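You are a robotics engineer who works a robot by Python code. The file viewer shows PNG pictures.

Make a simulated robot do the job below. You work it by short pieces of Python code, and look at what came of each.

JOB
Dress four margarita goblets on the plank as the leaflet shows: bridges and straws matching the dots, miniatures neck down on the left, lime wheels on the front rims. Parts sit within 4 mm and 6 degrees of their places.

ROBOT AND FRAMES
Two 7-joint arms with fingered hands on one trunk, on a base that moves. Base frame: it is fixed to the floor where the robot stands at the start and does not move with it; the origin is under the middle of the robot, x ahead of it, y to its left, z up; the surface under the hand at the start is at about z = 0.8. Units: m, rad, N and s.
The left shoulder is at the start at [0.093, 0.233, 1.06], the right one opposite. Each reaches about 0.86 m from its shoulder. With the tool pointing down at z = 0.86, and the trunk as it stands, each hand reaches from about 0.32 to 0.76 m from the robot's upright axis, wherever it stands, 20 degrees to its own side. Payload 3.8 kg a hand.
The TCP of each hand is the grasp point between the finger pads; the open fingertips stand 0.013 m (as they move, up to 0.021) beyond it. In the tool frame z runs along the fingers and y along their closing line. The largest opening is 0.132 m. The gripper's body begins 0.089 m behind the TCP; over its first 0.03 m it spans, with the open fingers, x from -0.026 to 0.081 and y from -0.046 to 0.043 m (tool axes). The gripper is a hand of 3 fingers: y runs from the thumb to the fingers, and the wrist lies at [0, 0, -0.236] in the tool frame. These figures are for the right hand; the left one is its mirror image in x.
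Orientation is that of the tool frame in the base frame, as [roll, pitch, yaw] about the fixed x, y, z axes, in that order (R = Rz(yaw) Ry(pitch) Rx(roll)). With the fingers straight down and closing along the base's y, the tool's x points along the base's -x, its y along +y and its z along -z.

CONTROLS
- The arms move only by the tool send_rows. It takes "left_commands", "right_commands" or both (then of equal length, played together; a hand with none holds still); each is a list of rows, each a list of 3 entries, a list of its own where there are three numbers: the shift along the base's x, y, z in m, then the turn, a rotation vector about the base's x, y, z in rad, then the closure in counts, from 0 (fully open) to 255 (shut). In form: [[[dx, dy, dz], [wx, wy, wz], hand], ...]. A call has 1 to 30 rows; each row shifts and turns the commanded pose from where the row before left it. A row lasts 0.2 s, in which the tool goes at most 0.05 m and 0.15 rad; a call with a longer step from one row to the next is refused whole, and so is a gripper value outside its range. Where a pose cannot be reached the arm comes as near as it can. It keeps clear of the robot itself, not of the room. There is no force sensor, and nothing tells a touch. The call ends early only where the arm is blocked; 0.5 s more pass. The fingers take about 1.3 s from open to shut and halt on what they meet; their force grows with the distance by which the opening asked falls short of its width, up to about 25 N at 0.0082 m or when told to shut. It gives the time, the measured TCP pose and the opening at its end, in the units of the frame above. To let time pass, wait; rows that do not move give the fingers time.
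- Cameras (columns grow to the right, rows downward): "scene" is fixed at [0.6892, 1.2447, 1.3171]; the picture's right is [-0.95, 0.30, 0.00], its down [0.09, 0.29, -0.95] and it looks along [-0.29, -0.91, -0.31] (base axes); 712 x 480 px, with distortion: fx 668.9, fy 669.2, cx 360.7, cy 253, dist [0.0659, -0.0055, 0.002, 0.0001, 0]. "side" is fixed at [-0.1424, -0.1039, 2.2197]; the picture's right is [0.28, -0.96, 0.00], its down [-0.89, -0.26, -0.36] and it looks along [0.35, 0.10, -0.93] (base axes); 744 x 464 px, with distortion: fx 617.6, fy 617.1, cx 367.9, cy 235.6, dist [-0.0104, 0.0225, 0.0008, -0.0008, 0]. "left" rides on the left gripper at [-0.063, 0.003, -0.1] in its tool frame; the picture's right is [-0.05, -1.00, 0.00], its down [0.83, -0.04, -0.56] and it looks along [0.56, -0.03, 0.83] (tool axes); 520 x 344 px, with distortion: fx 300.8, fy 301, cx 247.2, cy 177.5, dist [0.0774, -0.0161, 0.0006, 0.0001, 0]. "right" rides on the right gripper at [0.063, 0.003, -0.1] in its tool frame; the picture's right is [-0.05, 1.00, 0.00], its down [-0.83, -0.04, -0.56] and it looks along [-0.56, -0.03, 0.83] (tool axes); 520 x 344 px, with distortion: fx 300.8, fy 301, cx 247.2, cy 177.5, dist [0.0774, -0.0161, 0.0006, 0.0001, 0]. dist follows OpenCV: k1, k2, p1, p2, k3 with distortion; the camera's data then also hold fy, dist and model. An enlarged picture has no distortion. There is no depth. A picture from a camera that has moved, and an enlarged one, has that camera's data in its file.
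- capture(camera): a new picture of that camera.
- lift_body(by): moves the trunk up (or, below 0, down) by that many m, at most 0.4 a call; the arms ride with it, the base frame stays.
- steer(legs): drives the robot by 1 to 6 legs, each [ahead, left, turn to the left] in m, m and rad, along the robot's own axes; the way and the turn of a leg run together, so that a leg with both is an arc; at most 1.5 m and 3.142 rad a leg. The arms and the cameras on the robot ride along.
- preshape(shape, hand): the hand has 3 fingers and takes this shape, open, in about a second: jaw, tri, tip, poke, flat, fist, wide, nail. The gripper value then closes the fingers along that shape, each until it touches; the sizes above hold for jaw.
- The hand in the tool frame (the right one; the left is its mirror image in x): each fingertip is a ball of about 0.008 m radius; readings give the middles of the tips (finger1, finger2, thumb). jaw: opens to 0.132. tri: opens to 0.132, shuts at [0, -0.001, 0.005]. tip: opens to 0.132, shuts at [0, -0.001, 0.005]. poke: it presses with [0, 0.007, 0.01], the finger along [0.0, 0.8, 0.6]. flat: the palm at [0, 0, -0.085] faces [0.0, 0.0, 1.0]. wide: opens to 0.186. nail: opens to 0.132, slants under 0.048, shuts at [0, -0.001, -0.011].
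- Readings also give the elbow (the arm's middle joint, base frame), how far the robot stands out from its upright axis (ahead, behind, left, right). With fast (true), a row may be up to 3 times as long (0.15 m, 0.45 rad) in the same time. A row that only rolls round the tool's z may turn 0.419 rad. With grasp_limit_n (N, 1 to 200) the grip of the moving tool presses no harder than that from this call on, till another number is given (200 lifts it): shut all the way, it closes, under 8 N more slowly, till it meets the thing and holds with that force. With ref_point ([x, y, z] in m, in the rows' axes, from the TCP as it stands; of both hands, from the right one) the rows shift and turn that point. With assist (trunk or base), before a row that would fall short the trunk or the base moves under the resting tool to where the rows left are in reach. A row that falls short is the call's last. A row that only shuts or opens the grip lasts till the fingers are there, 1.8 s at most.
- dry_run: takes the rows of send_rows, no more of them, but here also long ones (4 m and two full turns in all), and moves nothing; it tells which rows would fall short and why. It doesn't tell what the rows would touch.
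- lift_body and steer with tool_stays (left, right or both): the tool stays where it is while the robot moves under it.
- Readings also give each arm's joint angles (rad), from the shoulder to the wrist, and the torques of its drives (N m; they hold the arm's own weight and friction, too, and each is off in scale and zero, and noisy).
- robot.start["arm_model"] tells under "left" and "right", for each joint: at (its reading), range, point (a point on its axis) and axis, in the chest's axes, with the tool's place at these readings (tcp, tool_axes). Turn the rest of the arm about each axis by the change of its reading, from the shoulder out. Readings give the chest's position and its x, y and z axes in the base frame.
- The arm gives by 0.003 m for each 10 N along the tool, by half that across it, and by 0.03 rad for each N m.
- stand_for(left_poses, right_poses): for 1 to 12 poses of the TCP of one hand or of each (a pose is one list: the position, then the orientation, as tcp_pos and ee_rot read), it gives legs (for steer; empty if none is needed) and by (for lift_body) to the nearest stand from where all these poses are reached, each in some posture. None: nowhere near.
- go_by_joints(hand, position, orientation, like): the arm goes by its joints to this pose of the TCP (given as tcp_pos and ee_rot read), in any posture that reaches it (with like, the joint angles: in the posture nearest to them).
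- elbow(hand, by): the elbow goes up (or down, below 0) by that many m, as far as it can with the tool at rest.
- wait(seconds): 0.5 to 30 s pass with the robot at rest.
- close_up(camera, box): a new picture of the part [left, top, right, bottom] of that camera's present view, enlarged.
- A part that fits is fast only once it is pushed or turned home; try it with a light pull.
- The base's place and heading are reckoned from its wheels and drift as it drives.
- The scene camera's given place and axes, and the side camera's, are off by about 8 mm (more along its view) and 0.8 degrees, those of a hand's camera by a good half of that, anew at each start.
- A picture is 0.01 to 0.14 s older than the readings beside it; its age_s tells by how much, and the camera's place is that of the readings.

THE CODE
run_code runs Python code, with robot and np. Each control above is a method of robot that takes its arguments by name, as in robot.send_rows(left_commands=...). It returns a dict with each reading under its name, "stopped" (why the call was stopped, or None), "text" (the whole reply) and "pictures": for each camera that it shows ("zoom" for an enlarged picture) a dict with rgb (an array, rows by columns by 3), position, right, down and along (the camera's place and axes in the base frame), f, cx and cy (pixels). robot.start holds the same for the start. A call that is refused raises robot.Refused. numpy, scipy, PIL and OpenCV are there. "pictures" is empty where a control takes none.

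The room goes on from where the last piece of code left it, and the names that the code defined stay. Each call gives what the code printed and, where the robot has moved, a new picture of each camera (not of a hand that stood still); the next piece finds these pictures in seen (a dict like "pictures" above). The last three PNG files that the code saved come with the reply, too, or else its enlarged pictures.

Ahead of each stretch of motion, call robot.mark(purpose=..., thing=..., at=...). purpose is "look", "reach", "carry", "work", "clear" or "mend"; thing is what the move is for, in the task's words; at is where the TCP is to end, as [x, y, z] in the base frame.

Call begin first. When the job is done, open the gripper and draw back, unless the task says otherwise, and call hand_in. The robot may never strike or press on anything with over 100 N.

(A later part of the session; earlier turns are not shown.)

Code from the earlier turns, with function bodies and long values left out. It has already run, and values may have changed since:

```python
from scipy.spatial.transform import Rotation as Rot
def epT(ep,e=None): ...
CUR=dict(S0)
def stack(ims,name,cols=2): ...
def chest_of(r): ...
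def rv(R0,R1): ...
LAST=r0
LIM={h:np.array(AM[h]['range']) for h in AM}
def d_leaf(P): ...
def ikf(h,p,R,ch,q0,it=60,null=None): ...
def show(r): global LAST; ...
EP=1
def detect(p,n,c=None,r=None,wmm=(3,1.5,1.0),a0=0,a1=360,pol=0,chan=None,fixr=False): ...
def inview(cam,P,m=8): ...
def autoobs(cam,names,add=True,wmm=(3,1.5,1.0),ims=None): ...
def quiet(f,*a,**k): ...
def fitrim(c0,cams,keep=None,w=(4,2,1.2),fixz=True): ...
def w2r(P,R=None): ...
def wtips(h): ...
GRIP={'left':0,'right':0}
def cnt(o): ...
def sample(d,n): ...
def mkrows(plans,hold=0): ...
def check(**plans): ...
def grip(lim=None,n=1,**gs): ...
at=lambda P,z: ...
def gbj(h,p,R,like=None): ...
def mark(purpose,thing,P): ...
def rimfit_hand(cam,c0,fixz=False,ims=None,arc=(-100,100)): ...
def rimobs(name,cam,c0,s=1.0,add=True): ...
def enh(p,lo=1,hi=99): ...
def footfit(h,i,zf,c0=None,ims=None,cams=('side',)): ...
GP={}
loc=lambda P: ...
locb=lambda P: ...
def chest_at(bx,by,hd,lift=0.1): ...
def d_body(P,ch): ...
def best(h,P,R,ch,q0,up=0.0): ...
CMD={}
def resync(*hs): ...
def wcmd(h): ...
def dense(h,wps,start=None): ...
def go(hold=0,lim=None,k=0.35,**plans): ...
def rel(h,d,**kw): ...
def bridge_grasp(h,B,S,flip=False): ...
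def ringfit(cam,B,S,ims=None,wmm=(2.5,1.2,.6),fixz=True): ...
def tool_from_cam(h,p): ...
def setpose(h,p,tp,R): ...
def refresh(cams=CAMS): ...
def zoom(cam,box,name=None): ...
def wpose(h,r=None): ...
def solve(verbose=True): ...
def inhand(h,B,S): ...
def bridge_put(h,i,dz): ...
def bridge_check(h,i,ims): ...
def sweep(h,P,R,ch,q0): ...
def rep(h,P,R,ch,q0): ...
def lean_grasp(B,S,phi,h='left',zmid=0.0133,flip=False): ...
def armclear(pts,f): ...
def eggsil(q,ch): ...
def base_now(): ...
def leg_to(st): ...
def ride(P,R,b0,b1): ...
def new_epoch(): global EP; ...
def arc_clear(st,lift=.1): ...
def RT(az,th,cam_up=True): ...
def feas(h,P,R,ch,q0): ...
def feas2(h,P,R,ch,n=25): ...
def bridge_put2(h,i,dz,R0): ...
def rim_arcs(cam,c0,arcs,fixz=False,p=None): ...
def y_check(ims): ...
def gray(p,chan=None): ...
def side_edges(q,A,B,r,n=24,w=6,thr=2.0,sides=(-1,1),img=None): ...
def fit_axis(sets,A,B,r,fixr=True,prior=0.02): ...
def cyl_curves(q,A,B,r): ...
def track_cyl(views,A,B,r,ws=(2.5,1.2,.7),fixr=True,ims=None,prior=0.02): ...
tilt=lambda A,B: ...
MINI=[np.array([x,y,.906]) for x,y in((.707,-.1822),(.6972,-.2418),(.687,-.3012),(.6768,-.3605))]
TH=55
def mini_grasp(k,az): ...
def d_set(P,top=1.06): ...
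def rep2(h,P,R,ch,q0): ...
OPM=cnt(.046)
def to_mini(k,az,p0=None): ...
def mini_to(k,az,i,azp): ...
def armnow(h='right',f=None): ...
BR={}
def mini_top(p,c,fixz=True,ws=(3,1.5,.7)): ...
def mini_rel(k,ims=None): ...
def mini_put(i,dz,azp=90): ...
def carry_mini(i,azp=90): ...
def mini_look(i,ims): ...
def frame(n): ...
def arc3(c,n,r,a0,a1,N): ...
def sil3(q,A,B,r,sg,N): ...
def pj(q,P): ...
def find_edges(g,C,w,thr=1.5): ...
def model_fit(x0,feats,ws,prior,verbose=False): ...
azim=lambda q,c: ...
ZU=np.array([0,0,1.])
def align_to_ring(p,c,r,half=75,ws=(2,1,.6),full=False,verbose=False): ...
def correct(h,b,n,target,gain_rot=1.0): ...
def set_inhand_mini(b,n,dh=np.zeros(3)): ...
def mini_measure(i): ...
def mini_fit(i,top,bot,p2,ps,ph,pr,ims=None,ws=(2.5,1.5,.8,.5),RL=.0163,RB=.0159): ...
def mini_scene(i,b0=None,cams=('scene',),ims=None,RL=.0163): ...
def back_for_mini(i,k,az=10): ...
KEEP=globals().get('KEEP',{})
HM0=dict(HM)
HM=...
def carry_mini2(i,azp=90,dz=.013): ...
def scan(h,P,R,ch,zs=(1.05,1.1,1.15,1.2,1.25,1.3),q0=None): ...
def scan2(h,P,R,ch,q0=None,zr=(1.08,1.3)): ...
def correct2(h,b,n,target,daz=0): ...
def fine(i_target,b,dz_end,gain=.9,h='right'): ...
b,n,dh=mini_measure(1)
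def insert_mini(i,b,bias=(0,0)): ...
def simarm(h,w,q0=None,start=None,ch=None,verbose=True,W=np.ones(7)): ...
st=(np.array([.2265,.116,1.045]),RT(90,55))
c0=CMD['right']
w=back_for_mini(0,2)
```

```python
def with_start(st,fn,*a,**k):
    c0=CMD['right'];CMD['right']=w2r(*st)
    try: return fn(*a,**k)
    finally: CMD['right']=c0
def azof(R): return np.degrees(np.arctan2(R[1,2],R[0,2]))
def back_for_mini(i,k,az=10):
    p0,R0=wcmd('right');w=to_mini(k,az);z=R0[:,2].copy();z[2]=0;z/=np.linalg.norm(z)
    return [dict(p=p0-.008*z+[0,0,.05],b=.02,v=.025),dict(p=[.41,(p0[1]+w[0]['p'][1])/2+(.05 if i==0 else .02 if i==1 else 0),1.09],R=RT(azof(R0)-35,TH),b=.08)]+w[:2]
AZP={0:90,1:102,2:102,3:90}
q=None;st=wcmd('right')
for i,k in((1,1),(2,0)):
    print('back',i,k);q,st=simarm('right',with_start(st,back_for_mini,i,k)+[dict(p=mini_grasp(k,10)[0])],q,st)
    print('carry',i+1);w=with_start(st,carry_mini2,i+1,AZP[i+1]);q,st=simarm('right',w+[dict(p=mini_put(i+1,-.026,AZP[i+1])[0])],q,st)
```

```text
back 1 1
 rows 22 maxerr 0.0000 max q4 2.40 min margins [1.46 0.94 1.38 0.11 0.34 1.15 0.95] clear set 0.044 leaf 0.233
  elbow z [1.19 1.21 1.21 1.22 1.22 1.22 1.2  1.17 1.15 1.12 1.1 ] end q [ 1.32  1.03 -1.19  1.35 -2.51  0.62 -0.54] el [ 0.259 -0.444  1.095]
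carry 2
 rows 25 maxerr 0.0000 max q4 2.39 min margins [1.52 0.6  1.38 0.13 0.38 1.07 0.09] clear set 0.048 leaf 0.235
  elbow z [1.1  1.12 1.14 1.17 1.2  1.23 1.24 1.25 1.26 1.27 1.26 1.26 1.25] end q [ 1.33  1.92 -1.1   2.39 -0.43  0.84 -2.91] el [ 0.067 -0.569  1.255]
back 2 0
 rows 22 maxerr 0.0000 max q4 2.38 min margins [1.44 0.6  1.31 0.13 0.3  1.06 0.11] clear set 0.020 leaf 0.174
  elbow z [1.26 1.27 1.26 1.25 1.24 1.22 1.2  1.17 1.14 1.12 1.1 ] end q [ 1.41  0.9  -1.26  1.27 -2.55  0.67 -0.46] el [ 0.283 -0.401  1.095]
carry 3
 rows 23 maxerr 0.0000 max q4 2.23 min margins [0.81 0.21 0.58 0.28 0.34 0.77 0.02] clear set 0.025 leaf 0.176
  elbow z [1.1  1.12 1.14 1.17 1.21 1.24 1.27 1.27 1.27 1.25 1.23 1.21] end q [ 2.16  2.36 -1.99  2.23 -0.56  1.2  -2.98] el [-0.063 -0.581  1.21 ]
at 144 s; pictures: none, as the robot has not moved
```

```python
mark('clear','miniature on the yellow bridge',wcmd('right')[0]+[0,-.008,.05])
grip(right=OPM)
refresh();ims=[];b_,n_=mini_scene(1,ims=ims)
w=back_for_mini(1,1)
if abs(b_[2]-BR[1][0][2]+.0253)<.001 and check(right=w):
    mark('reach','third miniature',mini_grasp(1,10)[0])
    go(right=w);print(armnow())
    refresh();c,mid=mini_rel(1,ims);print(c,MINI[1]);KEEP['rack1']=dict(CUR['right'])
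stack(ims,'a.png')
```

```text
stopped None t 145.2 base [-0.0842, -0.0393, 0.109] chest [-0.0755, -0.0378, 1.1529] 15.7
left [0.2209, 0.3798, 1.0403] [3.137, 0.0, 1.909] open 0.0211 q [1.529, 1.909, -1.031, 2.143, -1.201, 1.587, -2.257] el [-0.0488, 0.5078, 1.261]
right [0.2258, -0.0262, 1.0469] [3.141, -0.936, 1.788] open 0.0449 q [1.457, 1.372, -1.009, 2.407, -1.086, 0.689, -2.049] el [0.2148, -0.507, 1.184]
right [[0.0121, 0.0307, 0.0045], [-0.0116, 0.0307, 0.0053], [0.0005, -0.032, 0.0043]]
   res [(24, 0.06), (24, 0.01), (20, 0.06), (20, 0.06)]
neck end - ring [ -0.48  -0.09 -25.18] tilt [0.31 1.88]
21 rows: every row is in reach
stopped None t 149.8 base [-0.0842, -0.0393, 0.109] chest [-0.0773, -0.0379, 1.1539] 15.2
left [0.2209, 0.3798, 1.0404] [3.137, 0.0, 1.909] open 0.0211 q [1.522, 1.902, -1.038, 2.142, -1.208, 1.581, -2.257] el [-0.0483, 0.5107, 1.2635]
right [0.6614, -0.2507, 0.9104] [-3.135, -0.955, 0.167] open 0.0453 q [1.288, 1.121, -1.148, 1.513, -2.52, 0.695, -0.497] el [0.2457, -0.4687, 1.1084]
  err right [ 0.9 -1.6  0.5] [0.17 0.32 0.07] n 21
0.068
mini-mid mm [28.5  5.3 -1. ] 0.14
[ 0.6973 -0.2423  0.906 ] [ 0.6967 -0.2413  0.906 ]
at 150 s; pictures: scene, right, side, a.png
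```

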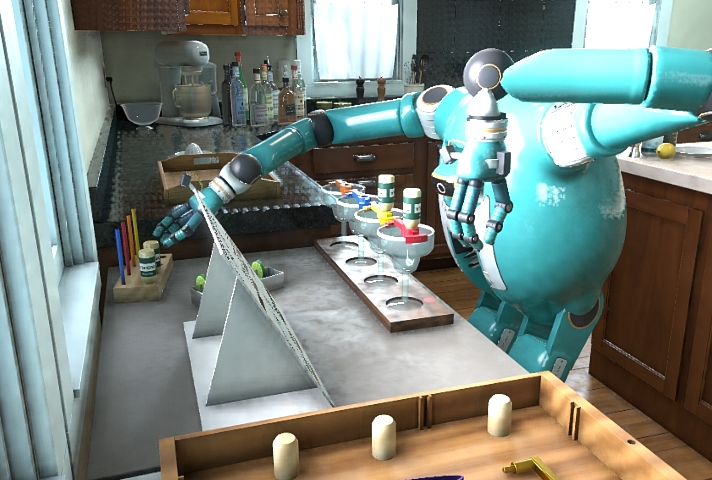

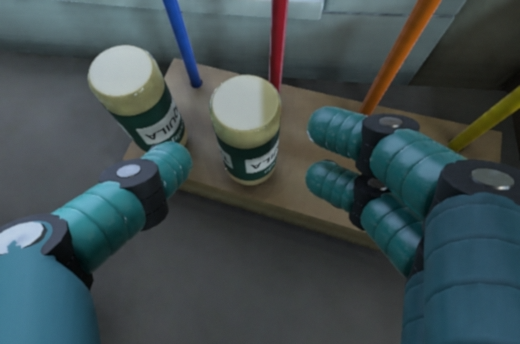

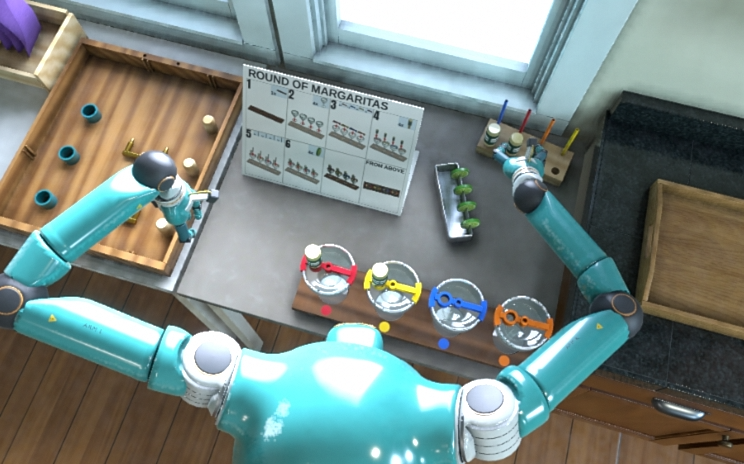

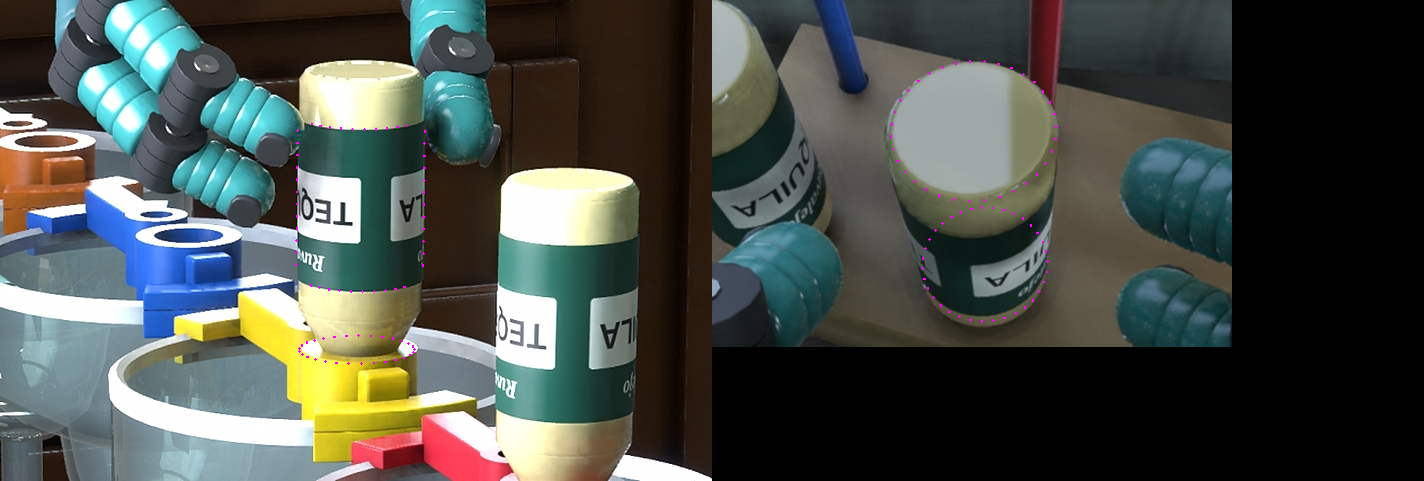

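```python
MINI[1]=(c+MINI[1])/2
def pick_mini(k):
    global HM
    P,R=mini_grasp(k,10);P=P+.0012*np.array([np.cos(.175),np.sin(.175),0])+[0,-.001,0]
    go(right=[dict(p=P,R=R,v=.014)])
    refresh();ims=[];c,mid=mini_rel(k,ims);ok=np.linalg.norm((c-mid)[:2])<.003
    if ok:
        grip(lim=9,right=255)
        refresh();c,mid=mini_rel(k,ims);pp,Rm=wpose('right');HM=dict(top=Rm.T@(c-pp),n=Rm.T@ZU);print(HM,HM0)
        HM['n']=(HM['n']+HM0['n'])/2;HM['n']/=np.linalg.norm(HM['n'])
    stack(ims,'a.png');return ok
AZP[2]=100;AZP[3]=88
if pick_mini(1):
    w=carry_mini2(2,AZP[2]);simarm('right',w+[dict(p=mini_put(2,-.026,AZP[2])[0])]);check(right=w+[dict(p=mini_put(2,-.026,AZP[2])[0])])
```

```text
stopped None t 151.1 base [-0.0842, -0.0393, 0.109] chest [-0.0772, -0.0378, 1.1537] 15.3
left [0.2209, 0.3798, 1.0404] [3.137, 0.0, 1.909] open 0.0211 q [1.522, 1.902, -1.038, 2.142, -1.206, 1.581, -2.257] el [-0.0483, 0.5107, 1.2635]
right [0.6921, -0.2453, 0.8899] [3.139, -0.965, 0.173] open 0.0453 q [1.321, 1.021, -1.197, 1.326, -2.508, 0.607, -0.538] el [0.2609, -0.4439, 1.0982]
  err right [1.8 0.2 0. ] [-0.03 -0.3  -0.02] n 4
mini-mid mm [-2.   1.  18.7] 0.17
stopped None t 152.5 base [-0.0842, -0.0393, 0.109] chest [-0.0772, -0.0378, 1.1537] 15.3
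left [0.2209, 0.3799, 1.0403] [3.137, 0.0, 1.909] open 0.0211 q [1.522, 1.902, -1.038, 2.142, -1.206, 1.581, -2.257] el [-0.0476, 0.5114, 1.2625]
right [0.692, -0.2452, 0.89] [3.139, -0.965, 0.173] open 0.0273 q [1.321, 1.023, -1.196, 1.328, -2.508, 0.607, -0.538] el [0.2609, -0.4439, 1.0982]
right [[0.0119, 0.0197, 0.0055], [-0.0123, 0.0216, 0.0053], [-0.0002, -0.0209, 0.0048]]
mini-mid mm [-2.6 -1.5 18.6] 0.15
{'top': array([ 0.0137,  0.001 , -0.0079]), 'n': array([ 0.822 ,  0.0015, -0.5695])} {'top': array([ 0.0138,  0.0012, -0.0074]), 'n': array([ 0.8081,  0.0217, -0.5886])}
 rows 25 maxerr 0.0000 max q4 2.41 min margins [1.51 0.58 1.37 0.1  0.38 1.12 0.09] clear set 0.048 leaf 0.235
  elbow z [1.1  1.12 1.14 1.17 1.2  1.23 1.24 1.26 1.27 1.27 1.27 1.26 1.26] end q [ 1.35  1.94 -1.15  2.41 -0.42  0.79 -2.91] el [ 0.059 -0.57   1.259]
25 rows: every row is in reach
at 153 s; pictures: scene, right, side, a.png
```

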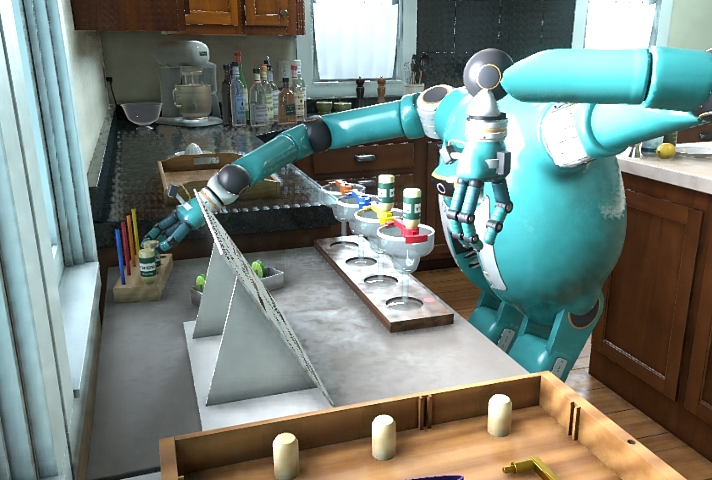

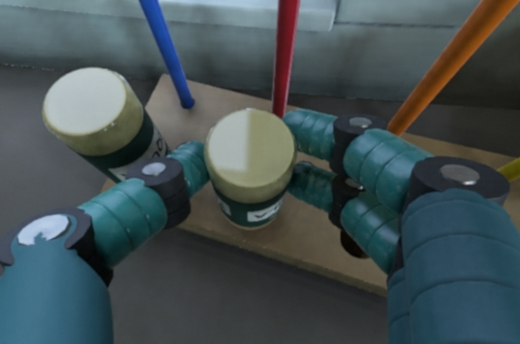

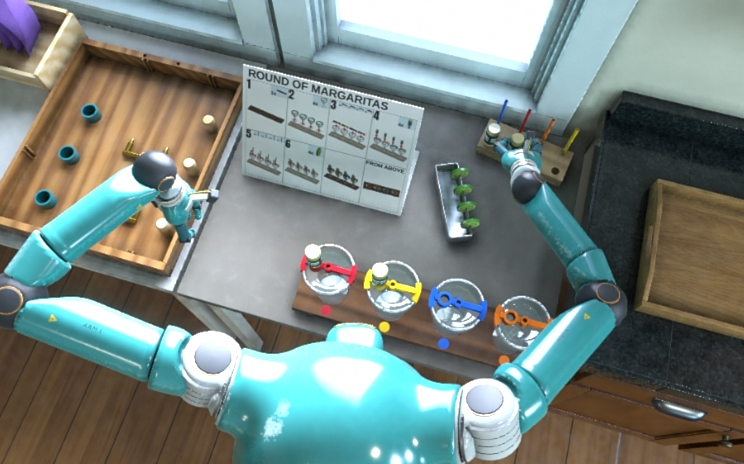

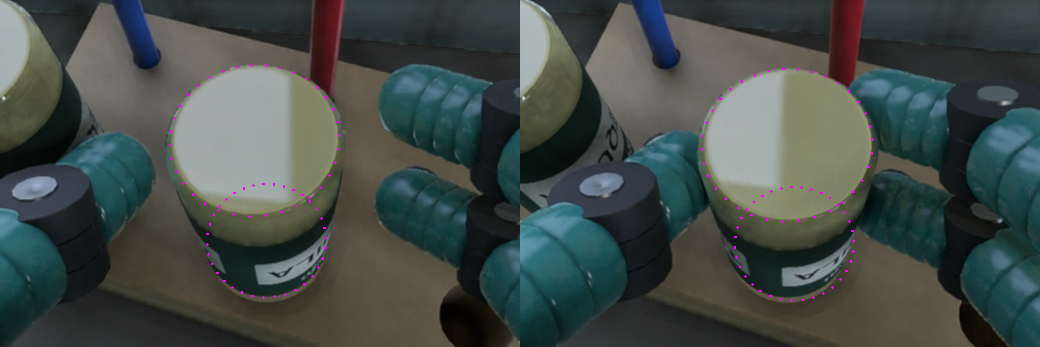

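```python
mark('carry','third miniature to the blue bridge',mini_put(2,-.026,AZP[2])[0])
go(right=carry_mini2(2,AZP[2]));print(armnow())
b,n,dh=mini_measure(2)
```

```text
stopped None t 157.4 base [-0.0842, -0.0393, 0.109] chest [-0.0755, -0.0381, 1.1527] 15.6
left [0.2208, 0.3797, 1.0404] [3.137, 0.0, 1.909] open 0.0211 q [1.527, 1.908, -1.033, 2.143, -1.203, 1.585, -2.257] el [-0.0483, 0.5085, 1.2601]
right [0.2234, -0.1649, 1.086] [3.125, -0.951, 1.761] open 0.0273 q [1.358, 1.979, -0.997, 2.395, -0.36, 0.874, -2.831] el [0.0496, -0.5691, 1.2678]
  err right [ 1.   0.2 -0.6] [-0.14  0.09  0.31] n 22
0.131
ring seen by hand cam off by [1.5 0.4]
   res [(16, 0.06), (16, 0.08), (16, 0.15), (16, 0.06), (20, 0.07), (30, 0.01), (20, 0.04), (14, 0.14), (24, 0.08)]
neck-ring mm [-3.71  1.08 14.03] tilt deg [ 2.04 -1.99]
at 157 s; pictures: scene, right, side, a.png
```

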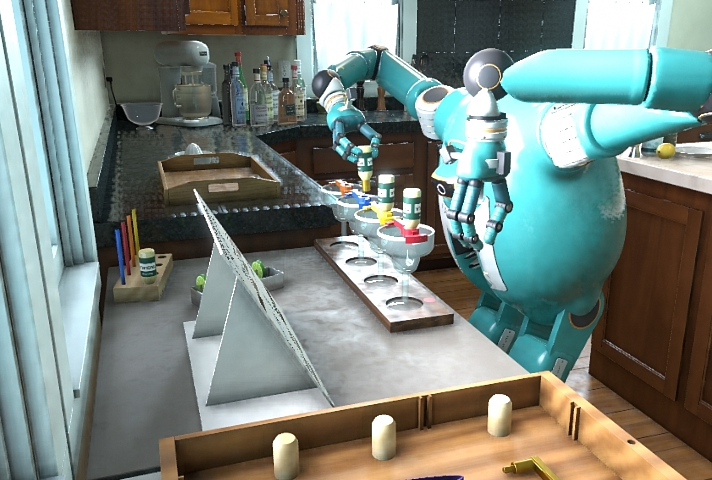

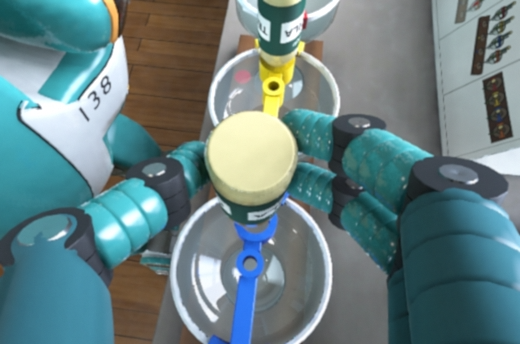

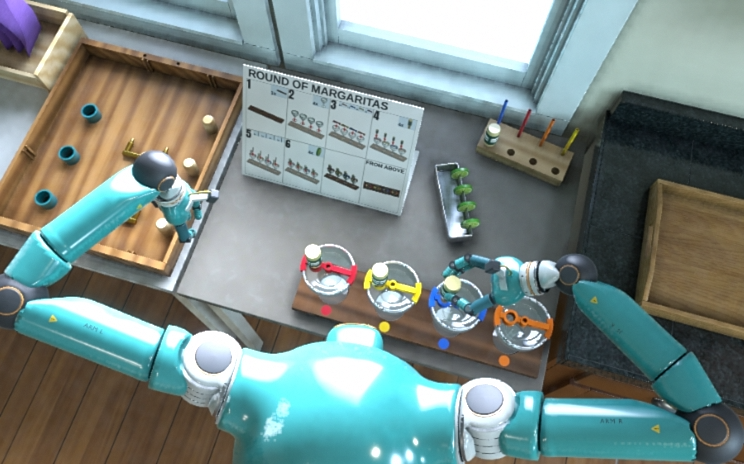

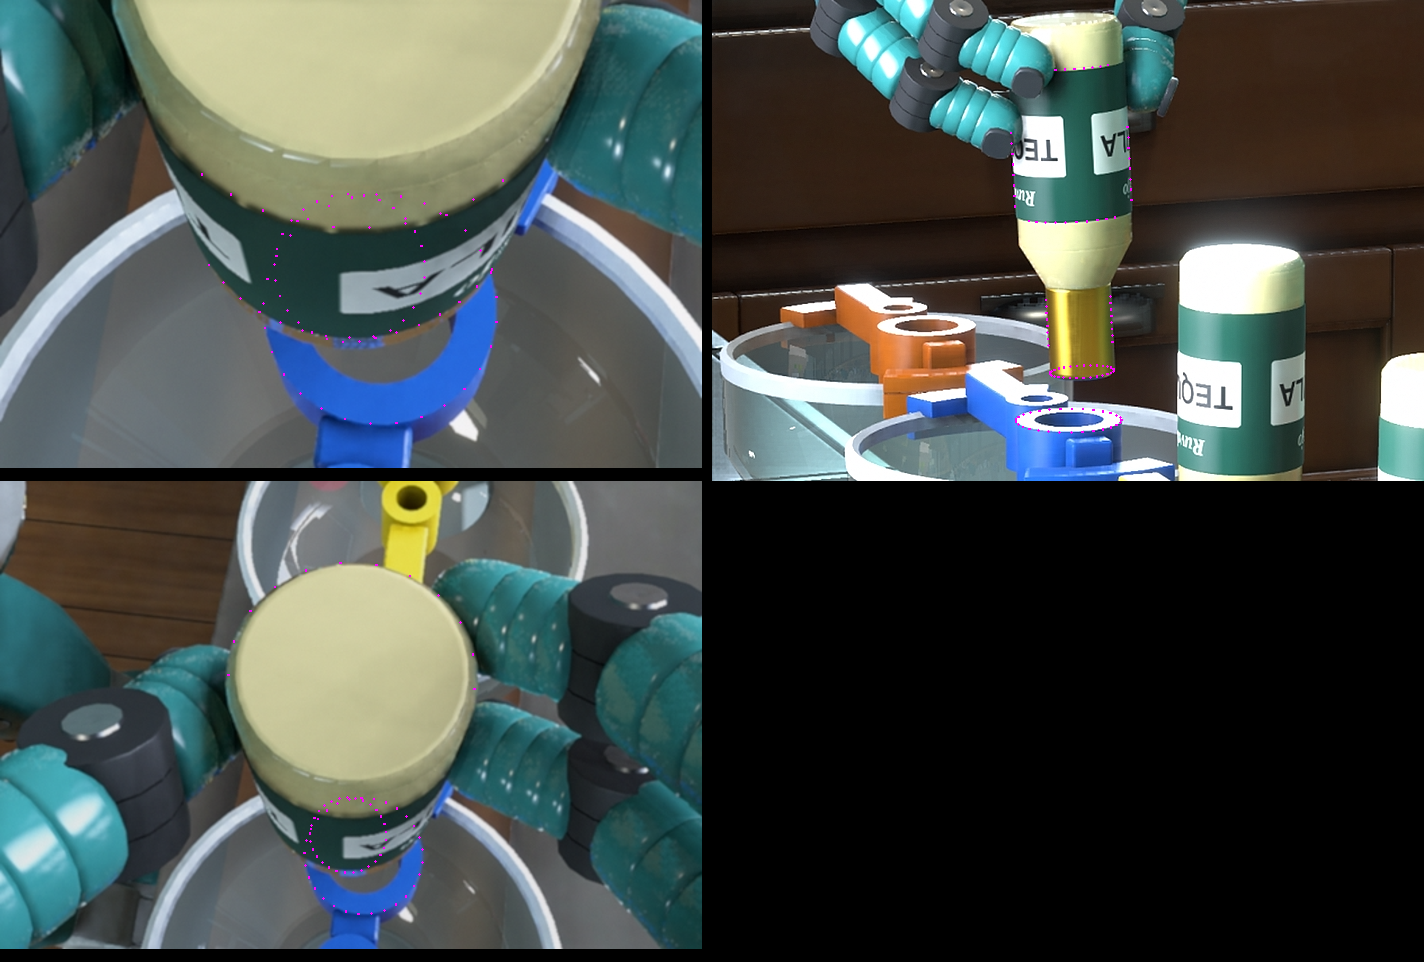

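```python
set_inhand_mini(b,n,dh);b,n,dh=mini_measure(2);set_inhand_mini(b,n,dh)
w=correct2('right',b,n,BR[2][0]+[0,0,.0035]);w['v']=.006
simarm('right',[w,dict(p=w['p']-[0,0,.03])])
if check(right=[w,dict(p=w['p']-[0,0,.03])]):
    go(k=0,right=[w]);print(armnow())
    b,n,dh=mini_measure(2)
```

```text
ring seen by hand cam off by [1.5 0.4]
   res [(16, 0.05), (16, 0.1), (16, 0.16), (16, 0.06), (20, 0.07), (30, 0.03), (20, 0.04), (14, 0.14), (24, 0.08)]
neck-ring mm [-3.68  1.08 14.05] tilt deg [ 2. -2.]
 rows 5 maxerr 0.0000 max q4 2.43 min margins [1.61 0.59 1.52 0.08 2.38 1.15 0.15] clear set 0.097 leaf 0.461
  elbow z [1.27 1.26 1.26] end q [ 1.3   1.94 -1.04  2.43 -0.48  0.78 -2.85] el [ 0.061 -0.57   1.259]
5 rows: every row is in reach
stopped None t 158.2 base [-0.0842, -0.0393, 0.109] chest [-0.0754, -0.0381, 1.1527] 15.6
left [0.2209, 0.3798, 1.0404] [3.137, 0.0, 1.909] open 0.0211 q [1.527, 1.908, -1.033, 2.143, -1.203, 1.585, -2.257] el [-0.0483, 0.5085, 1.2601]
right [0.2219, -0.1628, 1.0754] [3.071, -0.912, 1.804] open 0.0273 q [1.347, 1.972, -0.988, 2.423, -0.429, 0.84, -2.805] el [0.0535, -0.5698, 1.2673]
  err right [-1.7  0.5 -0.5] [ 0.12 -0.22  0.19] n 3
0.125
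ring seen by hand cam off by [0.5 0.1]
   res [(16, 0.11), (16, 0.07), (16, 0.07), (16, 0.07), (20, 0.08), (30, 0.04), (20, 0.03), (14, 0.13), (23, 0.07)]
neck-ring mm [-0.51  0.53  3.29] tilt deg [ 0.02 -0.14]
at 158 s; pictures: scene, right, side, a.png
```

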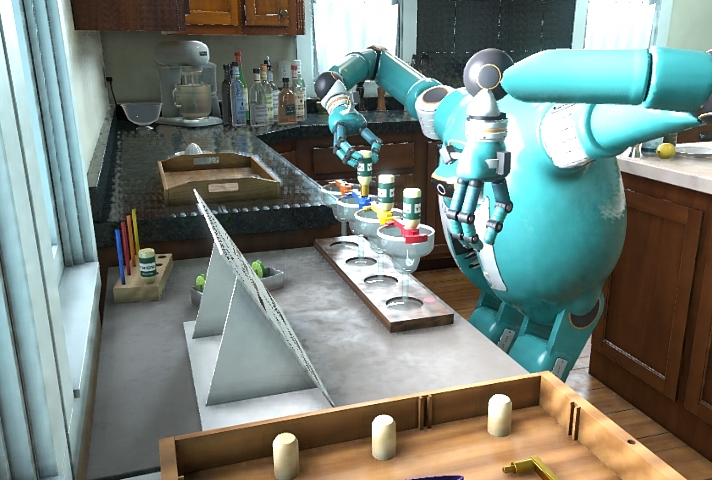

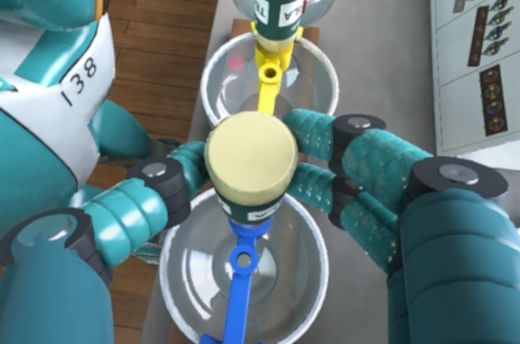

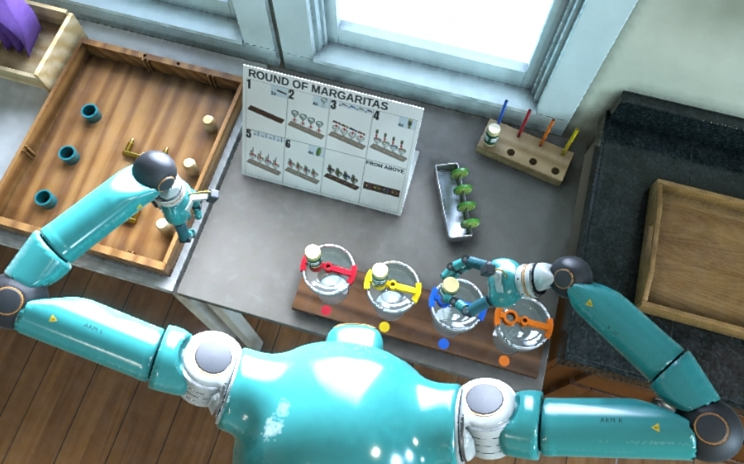

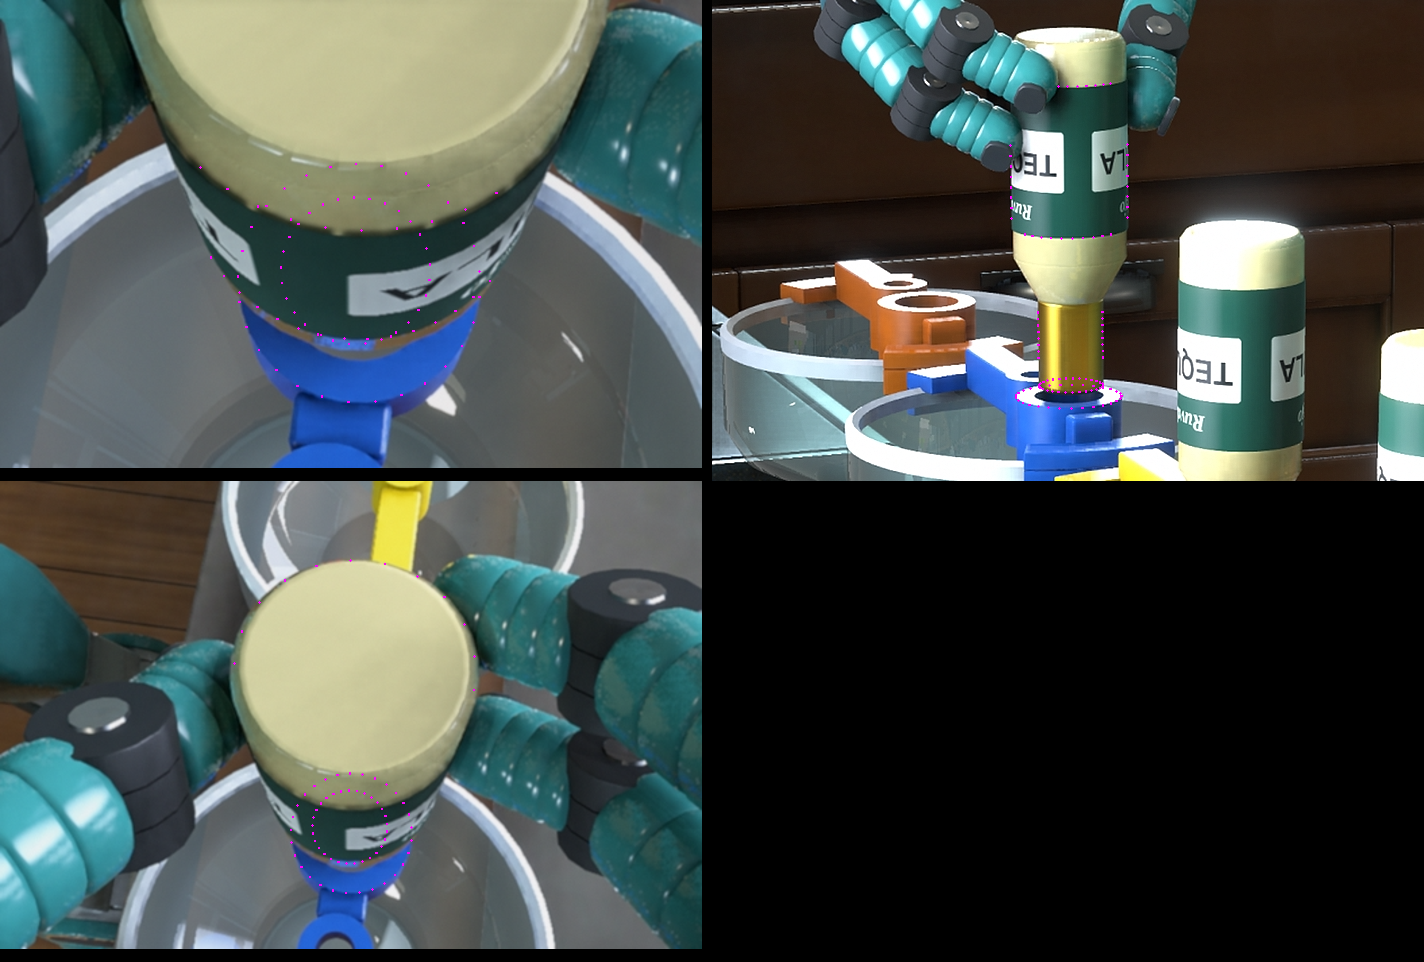

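```python
set_inhand_mini(b,n,dh)
fine(BR[2][0],b,.0008,gain=.8)
b,n,dh=mini_measure(2);set_inhand_mini(b,n,dh)
if np.linalg.norm((b-BR[2][0])[:2])<.00075: insert_mini(2,b)
```

```text
stopped None t 159.1 base [-0.0842, -0.0393, 0.109] chest [-0.0753, -0.0381, 1.1527] 15.6
left [0.221, 0.3798, 1.0404] [3.137, 0.0, 1.909] open 0.0211 q [1.527, 1.908, -1.033, 2.143, -1.203, 1.585, -2.257] el [-0.0483, 0.5085, 1.2601]
right [0.2234, -0.1634, 1.0741] [3.072, -0.913, 1.802] open 0.0273 q [1.344, 1.97, -0.991, 2.417, -0.431, 0.84, -2.812] el [0.0535, -0.5711, 1.267]
ring seen by hand cam off by [0.2 0.2]
   res [(16, 0.07), (16, 0.1), (16, 0.07), (16, 0.06), (20, 0.07), (30, 0.04), (20, 0.04), (14, 0.15), (24, 0.08)]
neck-ring mm [ 0.74 -0.44  1.37] tilt deg [ 0.06 -0.23]
at 159 s; pictures: scene, side, a.png
```

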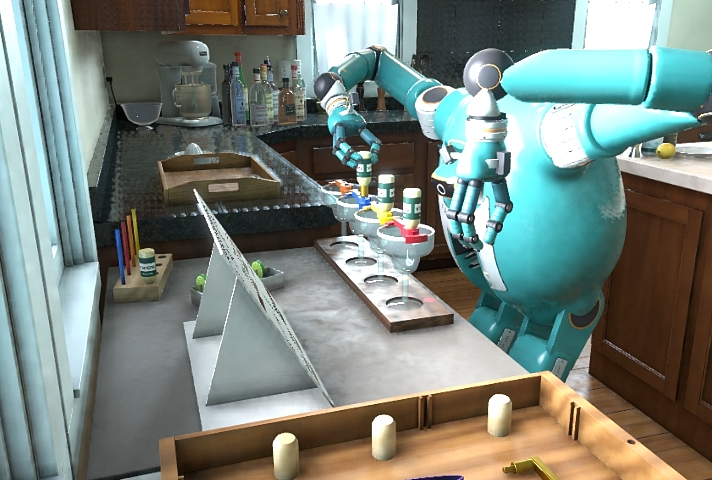

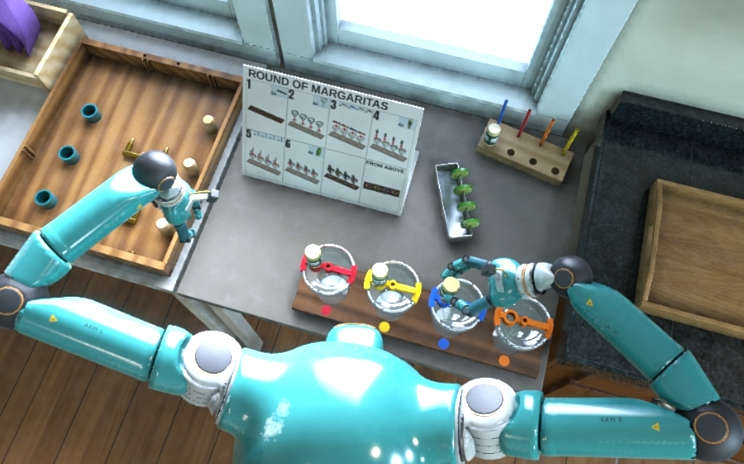

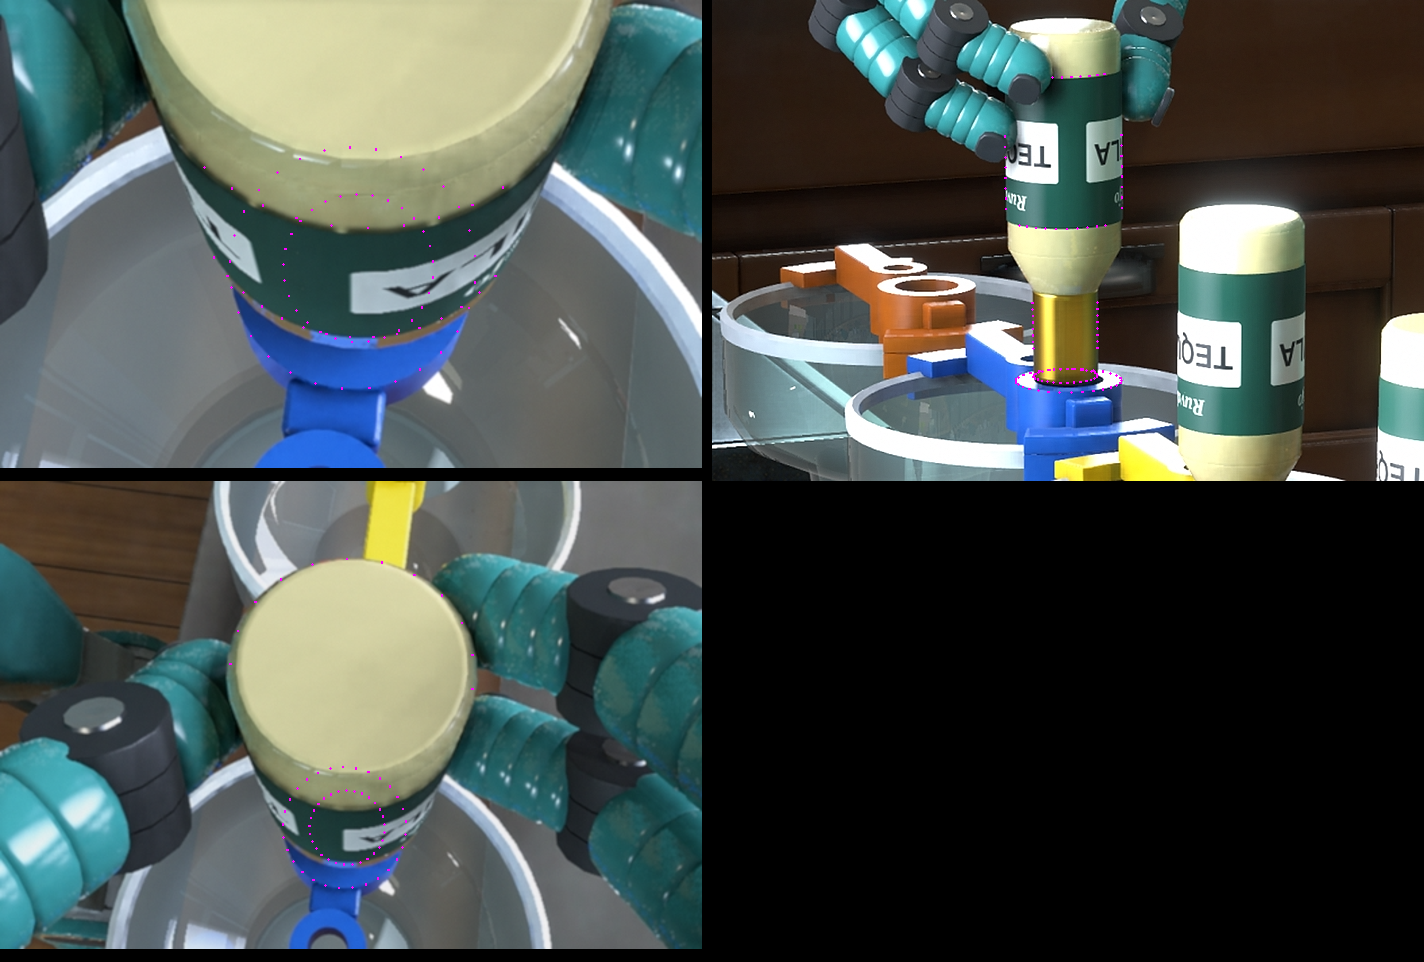

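```python
insert_mini(2,BR[2][0]+(b-BR[2][0])*[.5,.5,1])
```

```text
stopped None t 159.8 base [-0.0842, -0.0393, 0.109] chest [-0.0753, -0.0381, 1.1527] 15.6
left [0.2209, 0.3797, 1.0403] [3.137, 0.0, 1.909] open 0.0211 q [1.527, 1.908, -1.033, 2.143, -1.203, 1.585, -2.257] el [-0.0483, 0.5085, 1.2601]
right [0.2229, -0.1635, 1.0664] [3.071, -0.913, 1.804] open 0.0273 q [1.33, 1.965, -1.002, 2.423, -0.44, 0.826, -2.824] el [0.0538, -0.5672, 1.2651]
  err right [-0.9  0.1 -1.2] [ 0.18 -0.2   0.19] n 2
ring seen by hand cam off by [0.4 0.4]
   res [(16, 0.06), (15, 0.15), (16, 0.06), (16, 0.06), (20, 0.06), (29, 0.01), (20, 0.03), (14, 0.15), (24, 0.08)]
neck-ring mm [ 0.76 -0.35 -4.91] tilt deg [-0.01 -0.36]
stopped None t 161.0 base [-0.0842, -0.0393, 0.109] chest [-0.0755, -0.038, 1.1528] 15.6
left [0.2208, 0.3798, 1.0405] [3.137, 0.0, 1.909] open 0.0211 q [1.527, 1.908, -1.033, 2.143, -1.203, 1.585, -2.257] el [-0.0483, 0.5085, 1.2601]
right [0.2226, -0.1637, 1.0468] [3.072, -0.914, 1.804] open 0.0273 q [1.286, 1.946, -1.033, 2.436, -0.478, 0.775, -2.859] el [0.0616, -0.5723, 1.2574]
  err right [-0.7 -0.4  0.7] [ 0.22 -0.15  0.23] n 4
   res [(24, 0.21), (24, 0.07), (20, 0.07), (20, 0.08)]
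neck end - ring [ -0.29  -0.63 -25.68] tilt [0.5  1.12]
0.097
at 161 s; pictures: scene, right, side, a.png, b.png
```

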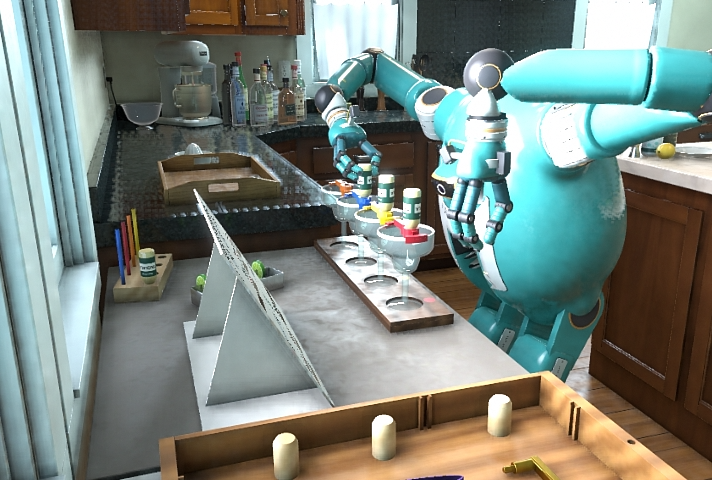

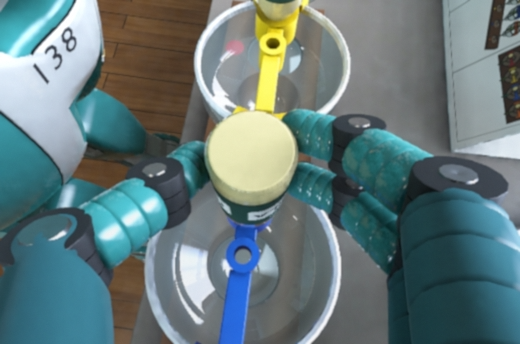

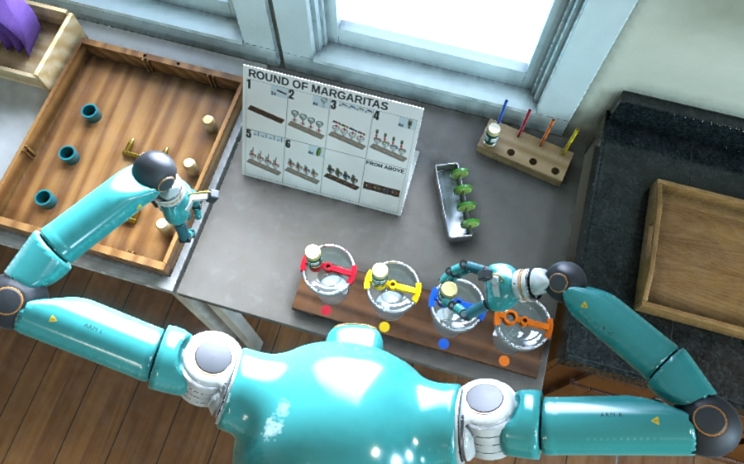

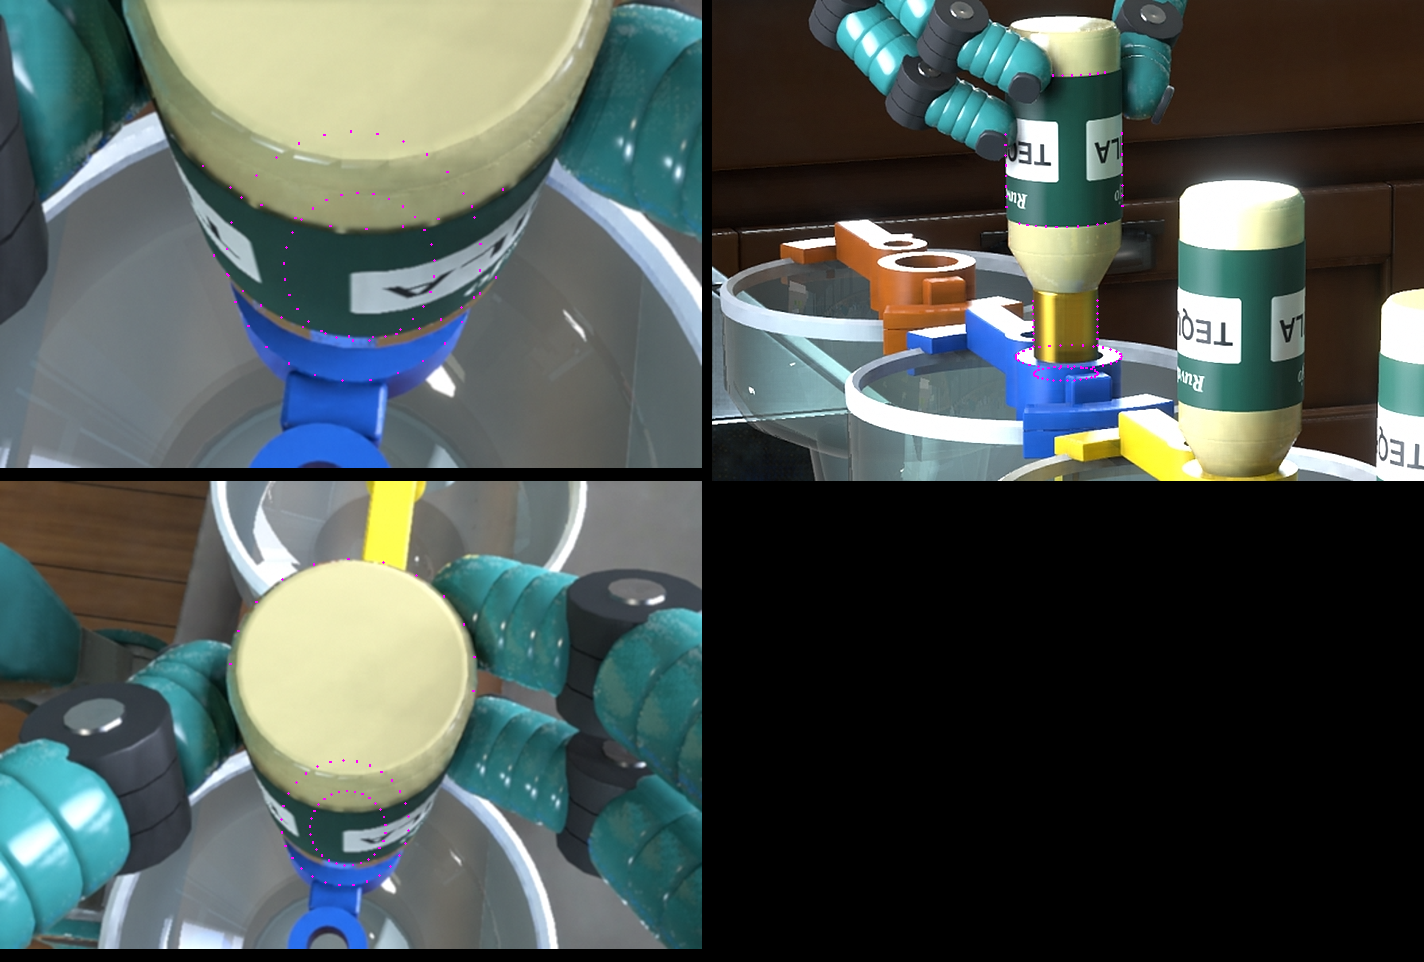

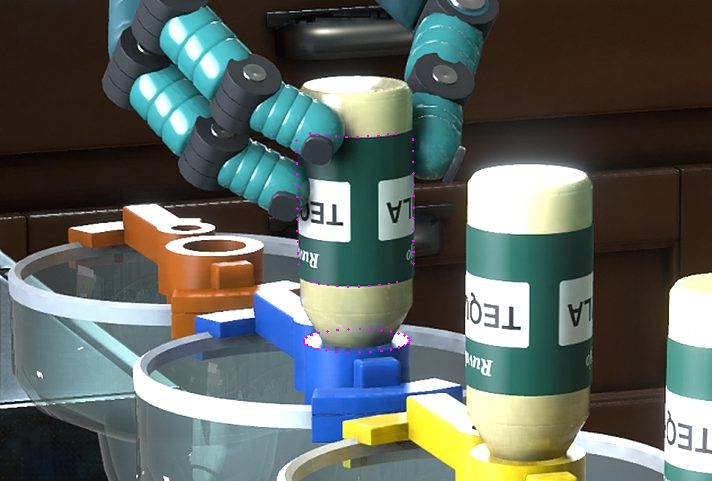

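```python
HAVE=dict(mini=[1,1,1,0],straw=[0,0,0,0])
def d_set(P,top=1.065):
    P=np.atleast_2d(P);d=[]
    for i in range(4):
        L=[(GP[i][:2],.06,.992)]
        if HAVE['mini'][i]: L.append((BR[i][0][:2],.017,top))
        if HAVE['straw'][i]: L.append((BR[i][1][:2],.005,1.05))
        for c,r,zt in L: d.append(np.hypot(np.maximum(0,np.linalg.norm(P[:,:2]-c,axis=1)-r),np.maximum(0,P[:,2]-zt)))
    return np.min(d,0)
mark('clear','miniature on the blue bridge',wcmd('right')[0]+[0,-.008,.05])
grip(right=OPM)
refresh();ims=[];b_,n_=mini_scene(2,ims=ims)
w=back_for_mini(2,0);simarm('right',w+[dict(p=mini_grasp(0,10)[0])])
if abs(b_[2]-BR[2][0][2]+.0255)<.001 and check(right=w):
    mark('reach','fourth miniature',mini_grasp(0,10)[0])
    go(right=w);print(armnow())
    refresh();c,mid=mini_rel(0,ims);print(c,MINI[0]);KEEP['rack0']=dict(CUR['right'])
stack(ims,'a.png')
```

```text
stopped None t 162.1 base [-0.0842, -0.0393, 0.109] chest [-0.0754, -0.0381, 1.1527] 15.6
left [0.2209, 0.3797, 1.0404] [3.137, 0.0, 1.909] open 0.0211 q [1.527, 1.908, -1.033, 2.143, -1.203, 1.585, -2.257] el [-0.0483, 0.5085, 1.2601]
right [0.2226, -0.1638, 1.0463] [3.073, -0.914, 1.804] open 0.0455 q [1.285, 1.946, -1.033, 2.436, -0.478, 0.777, -2.859] el [0.0588, -0.5683, 1.2602]
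right [[0.0123, 0.0305, 0.0053], [-0.0129, 0.0306, 0.0048], [0.0006, -0.0318, 0.0038]]
   res [(24, 0.08), (24, 0.06), (20, 0.07), (20, 0.03)]
neck end - ring [ -0.02   0.04 -25.4 ] tilt [0.53 1.19]
 rows 22 maxerr 0.0000 max q4 2.43 min margins [1.52 0.57 1.38 0.09 0.29 1.03 0.16] clear set 0.048 leaf 0.174
  elbow z [1.26 1.27 1.26 1.25 1.23 1.22 1.19 1.16 1.13 1.1  1.09] end q [ 1.37  0.89 -1.19  1.27 -2.55  0.69 -0.51] el [ 0.28  -0.402  1.086]
21 rows: every row is in reach
stopped None t 166.8 base [-0.0842, -0.0393, 0.109] chest [-0.0748, -0.0387, 1.1545] 15.4
left [0.2209, 0.3797, 1.0403] [3.137, 0.0, 1.909] open 0.0211 q [1.524, 1.904, -1.037, 2.142, -1.206, 1.583, -2.257] el [-0.0483, 0.5085, 1.2601]
right [0.6719, -0.1907, 0.9085] [3.138, -0.963, 0.172] open 0.046 q [1.391, 0.995, -1.237, 1.459, -2.581, 0.759, -0.393] el [0.2693, -0.429, 1.1061]
  err right [ 0.9 -0.7 -1.4] [-0.09 -0.19 -0.12] n 21
0.073
mini-mid mm [29.2  6.3  0.1] 0.16
[ 0.7082 -0.1817  0.906 ] [ 0.707  -0.1822  0.906 ]
at 167 s; pictures: scene, right, side, a.png
```

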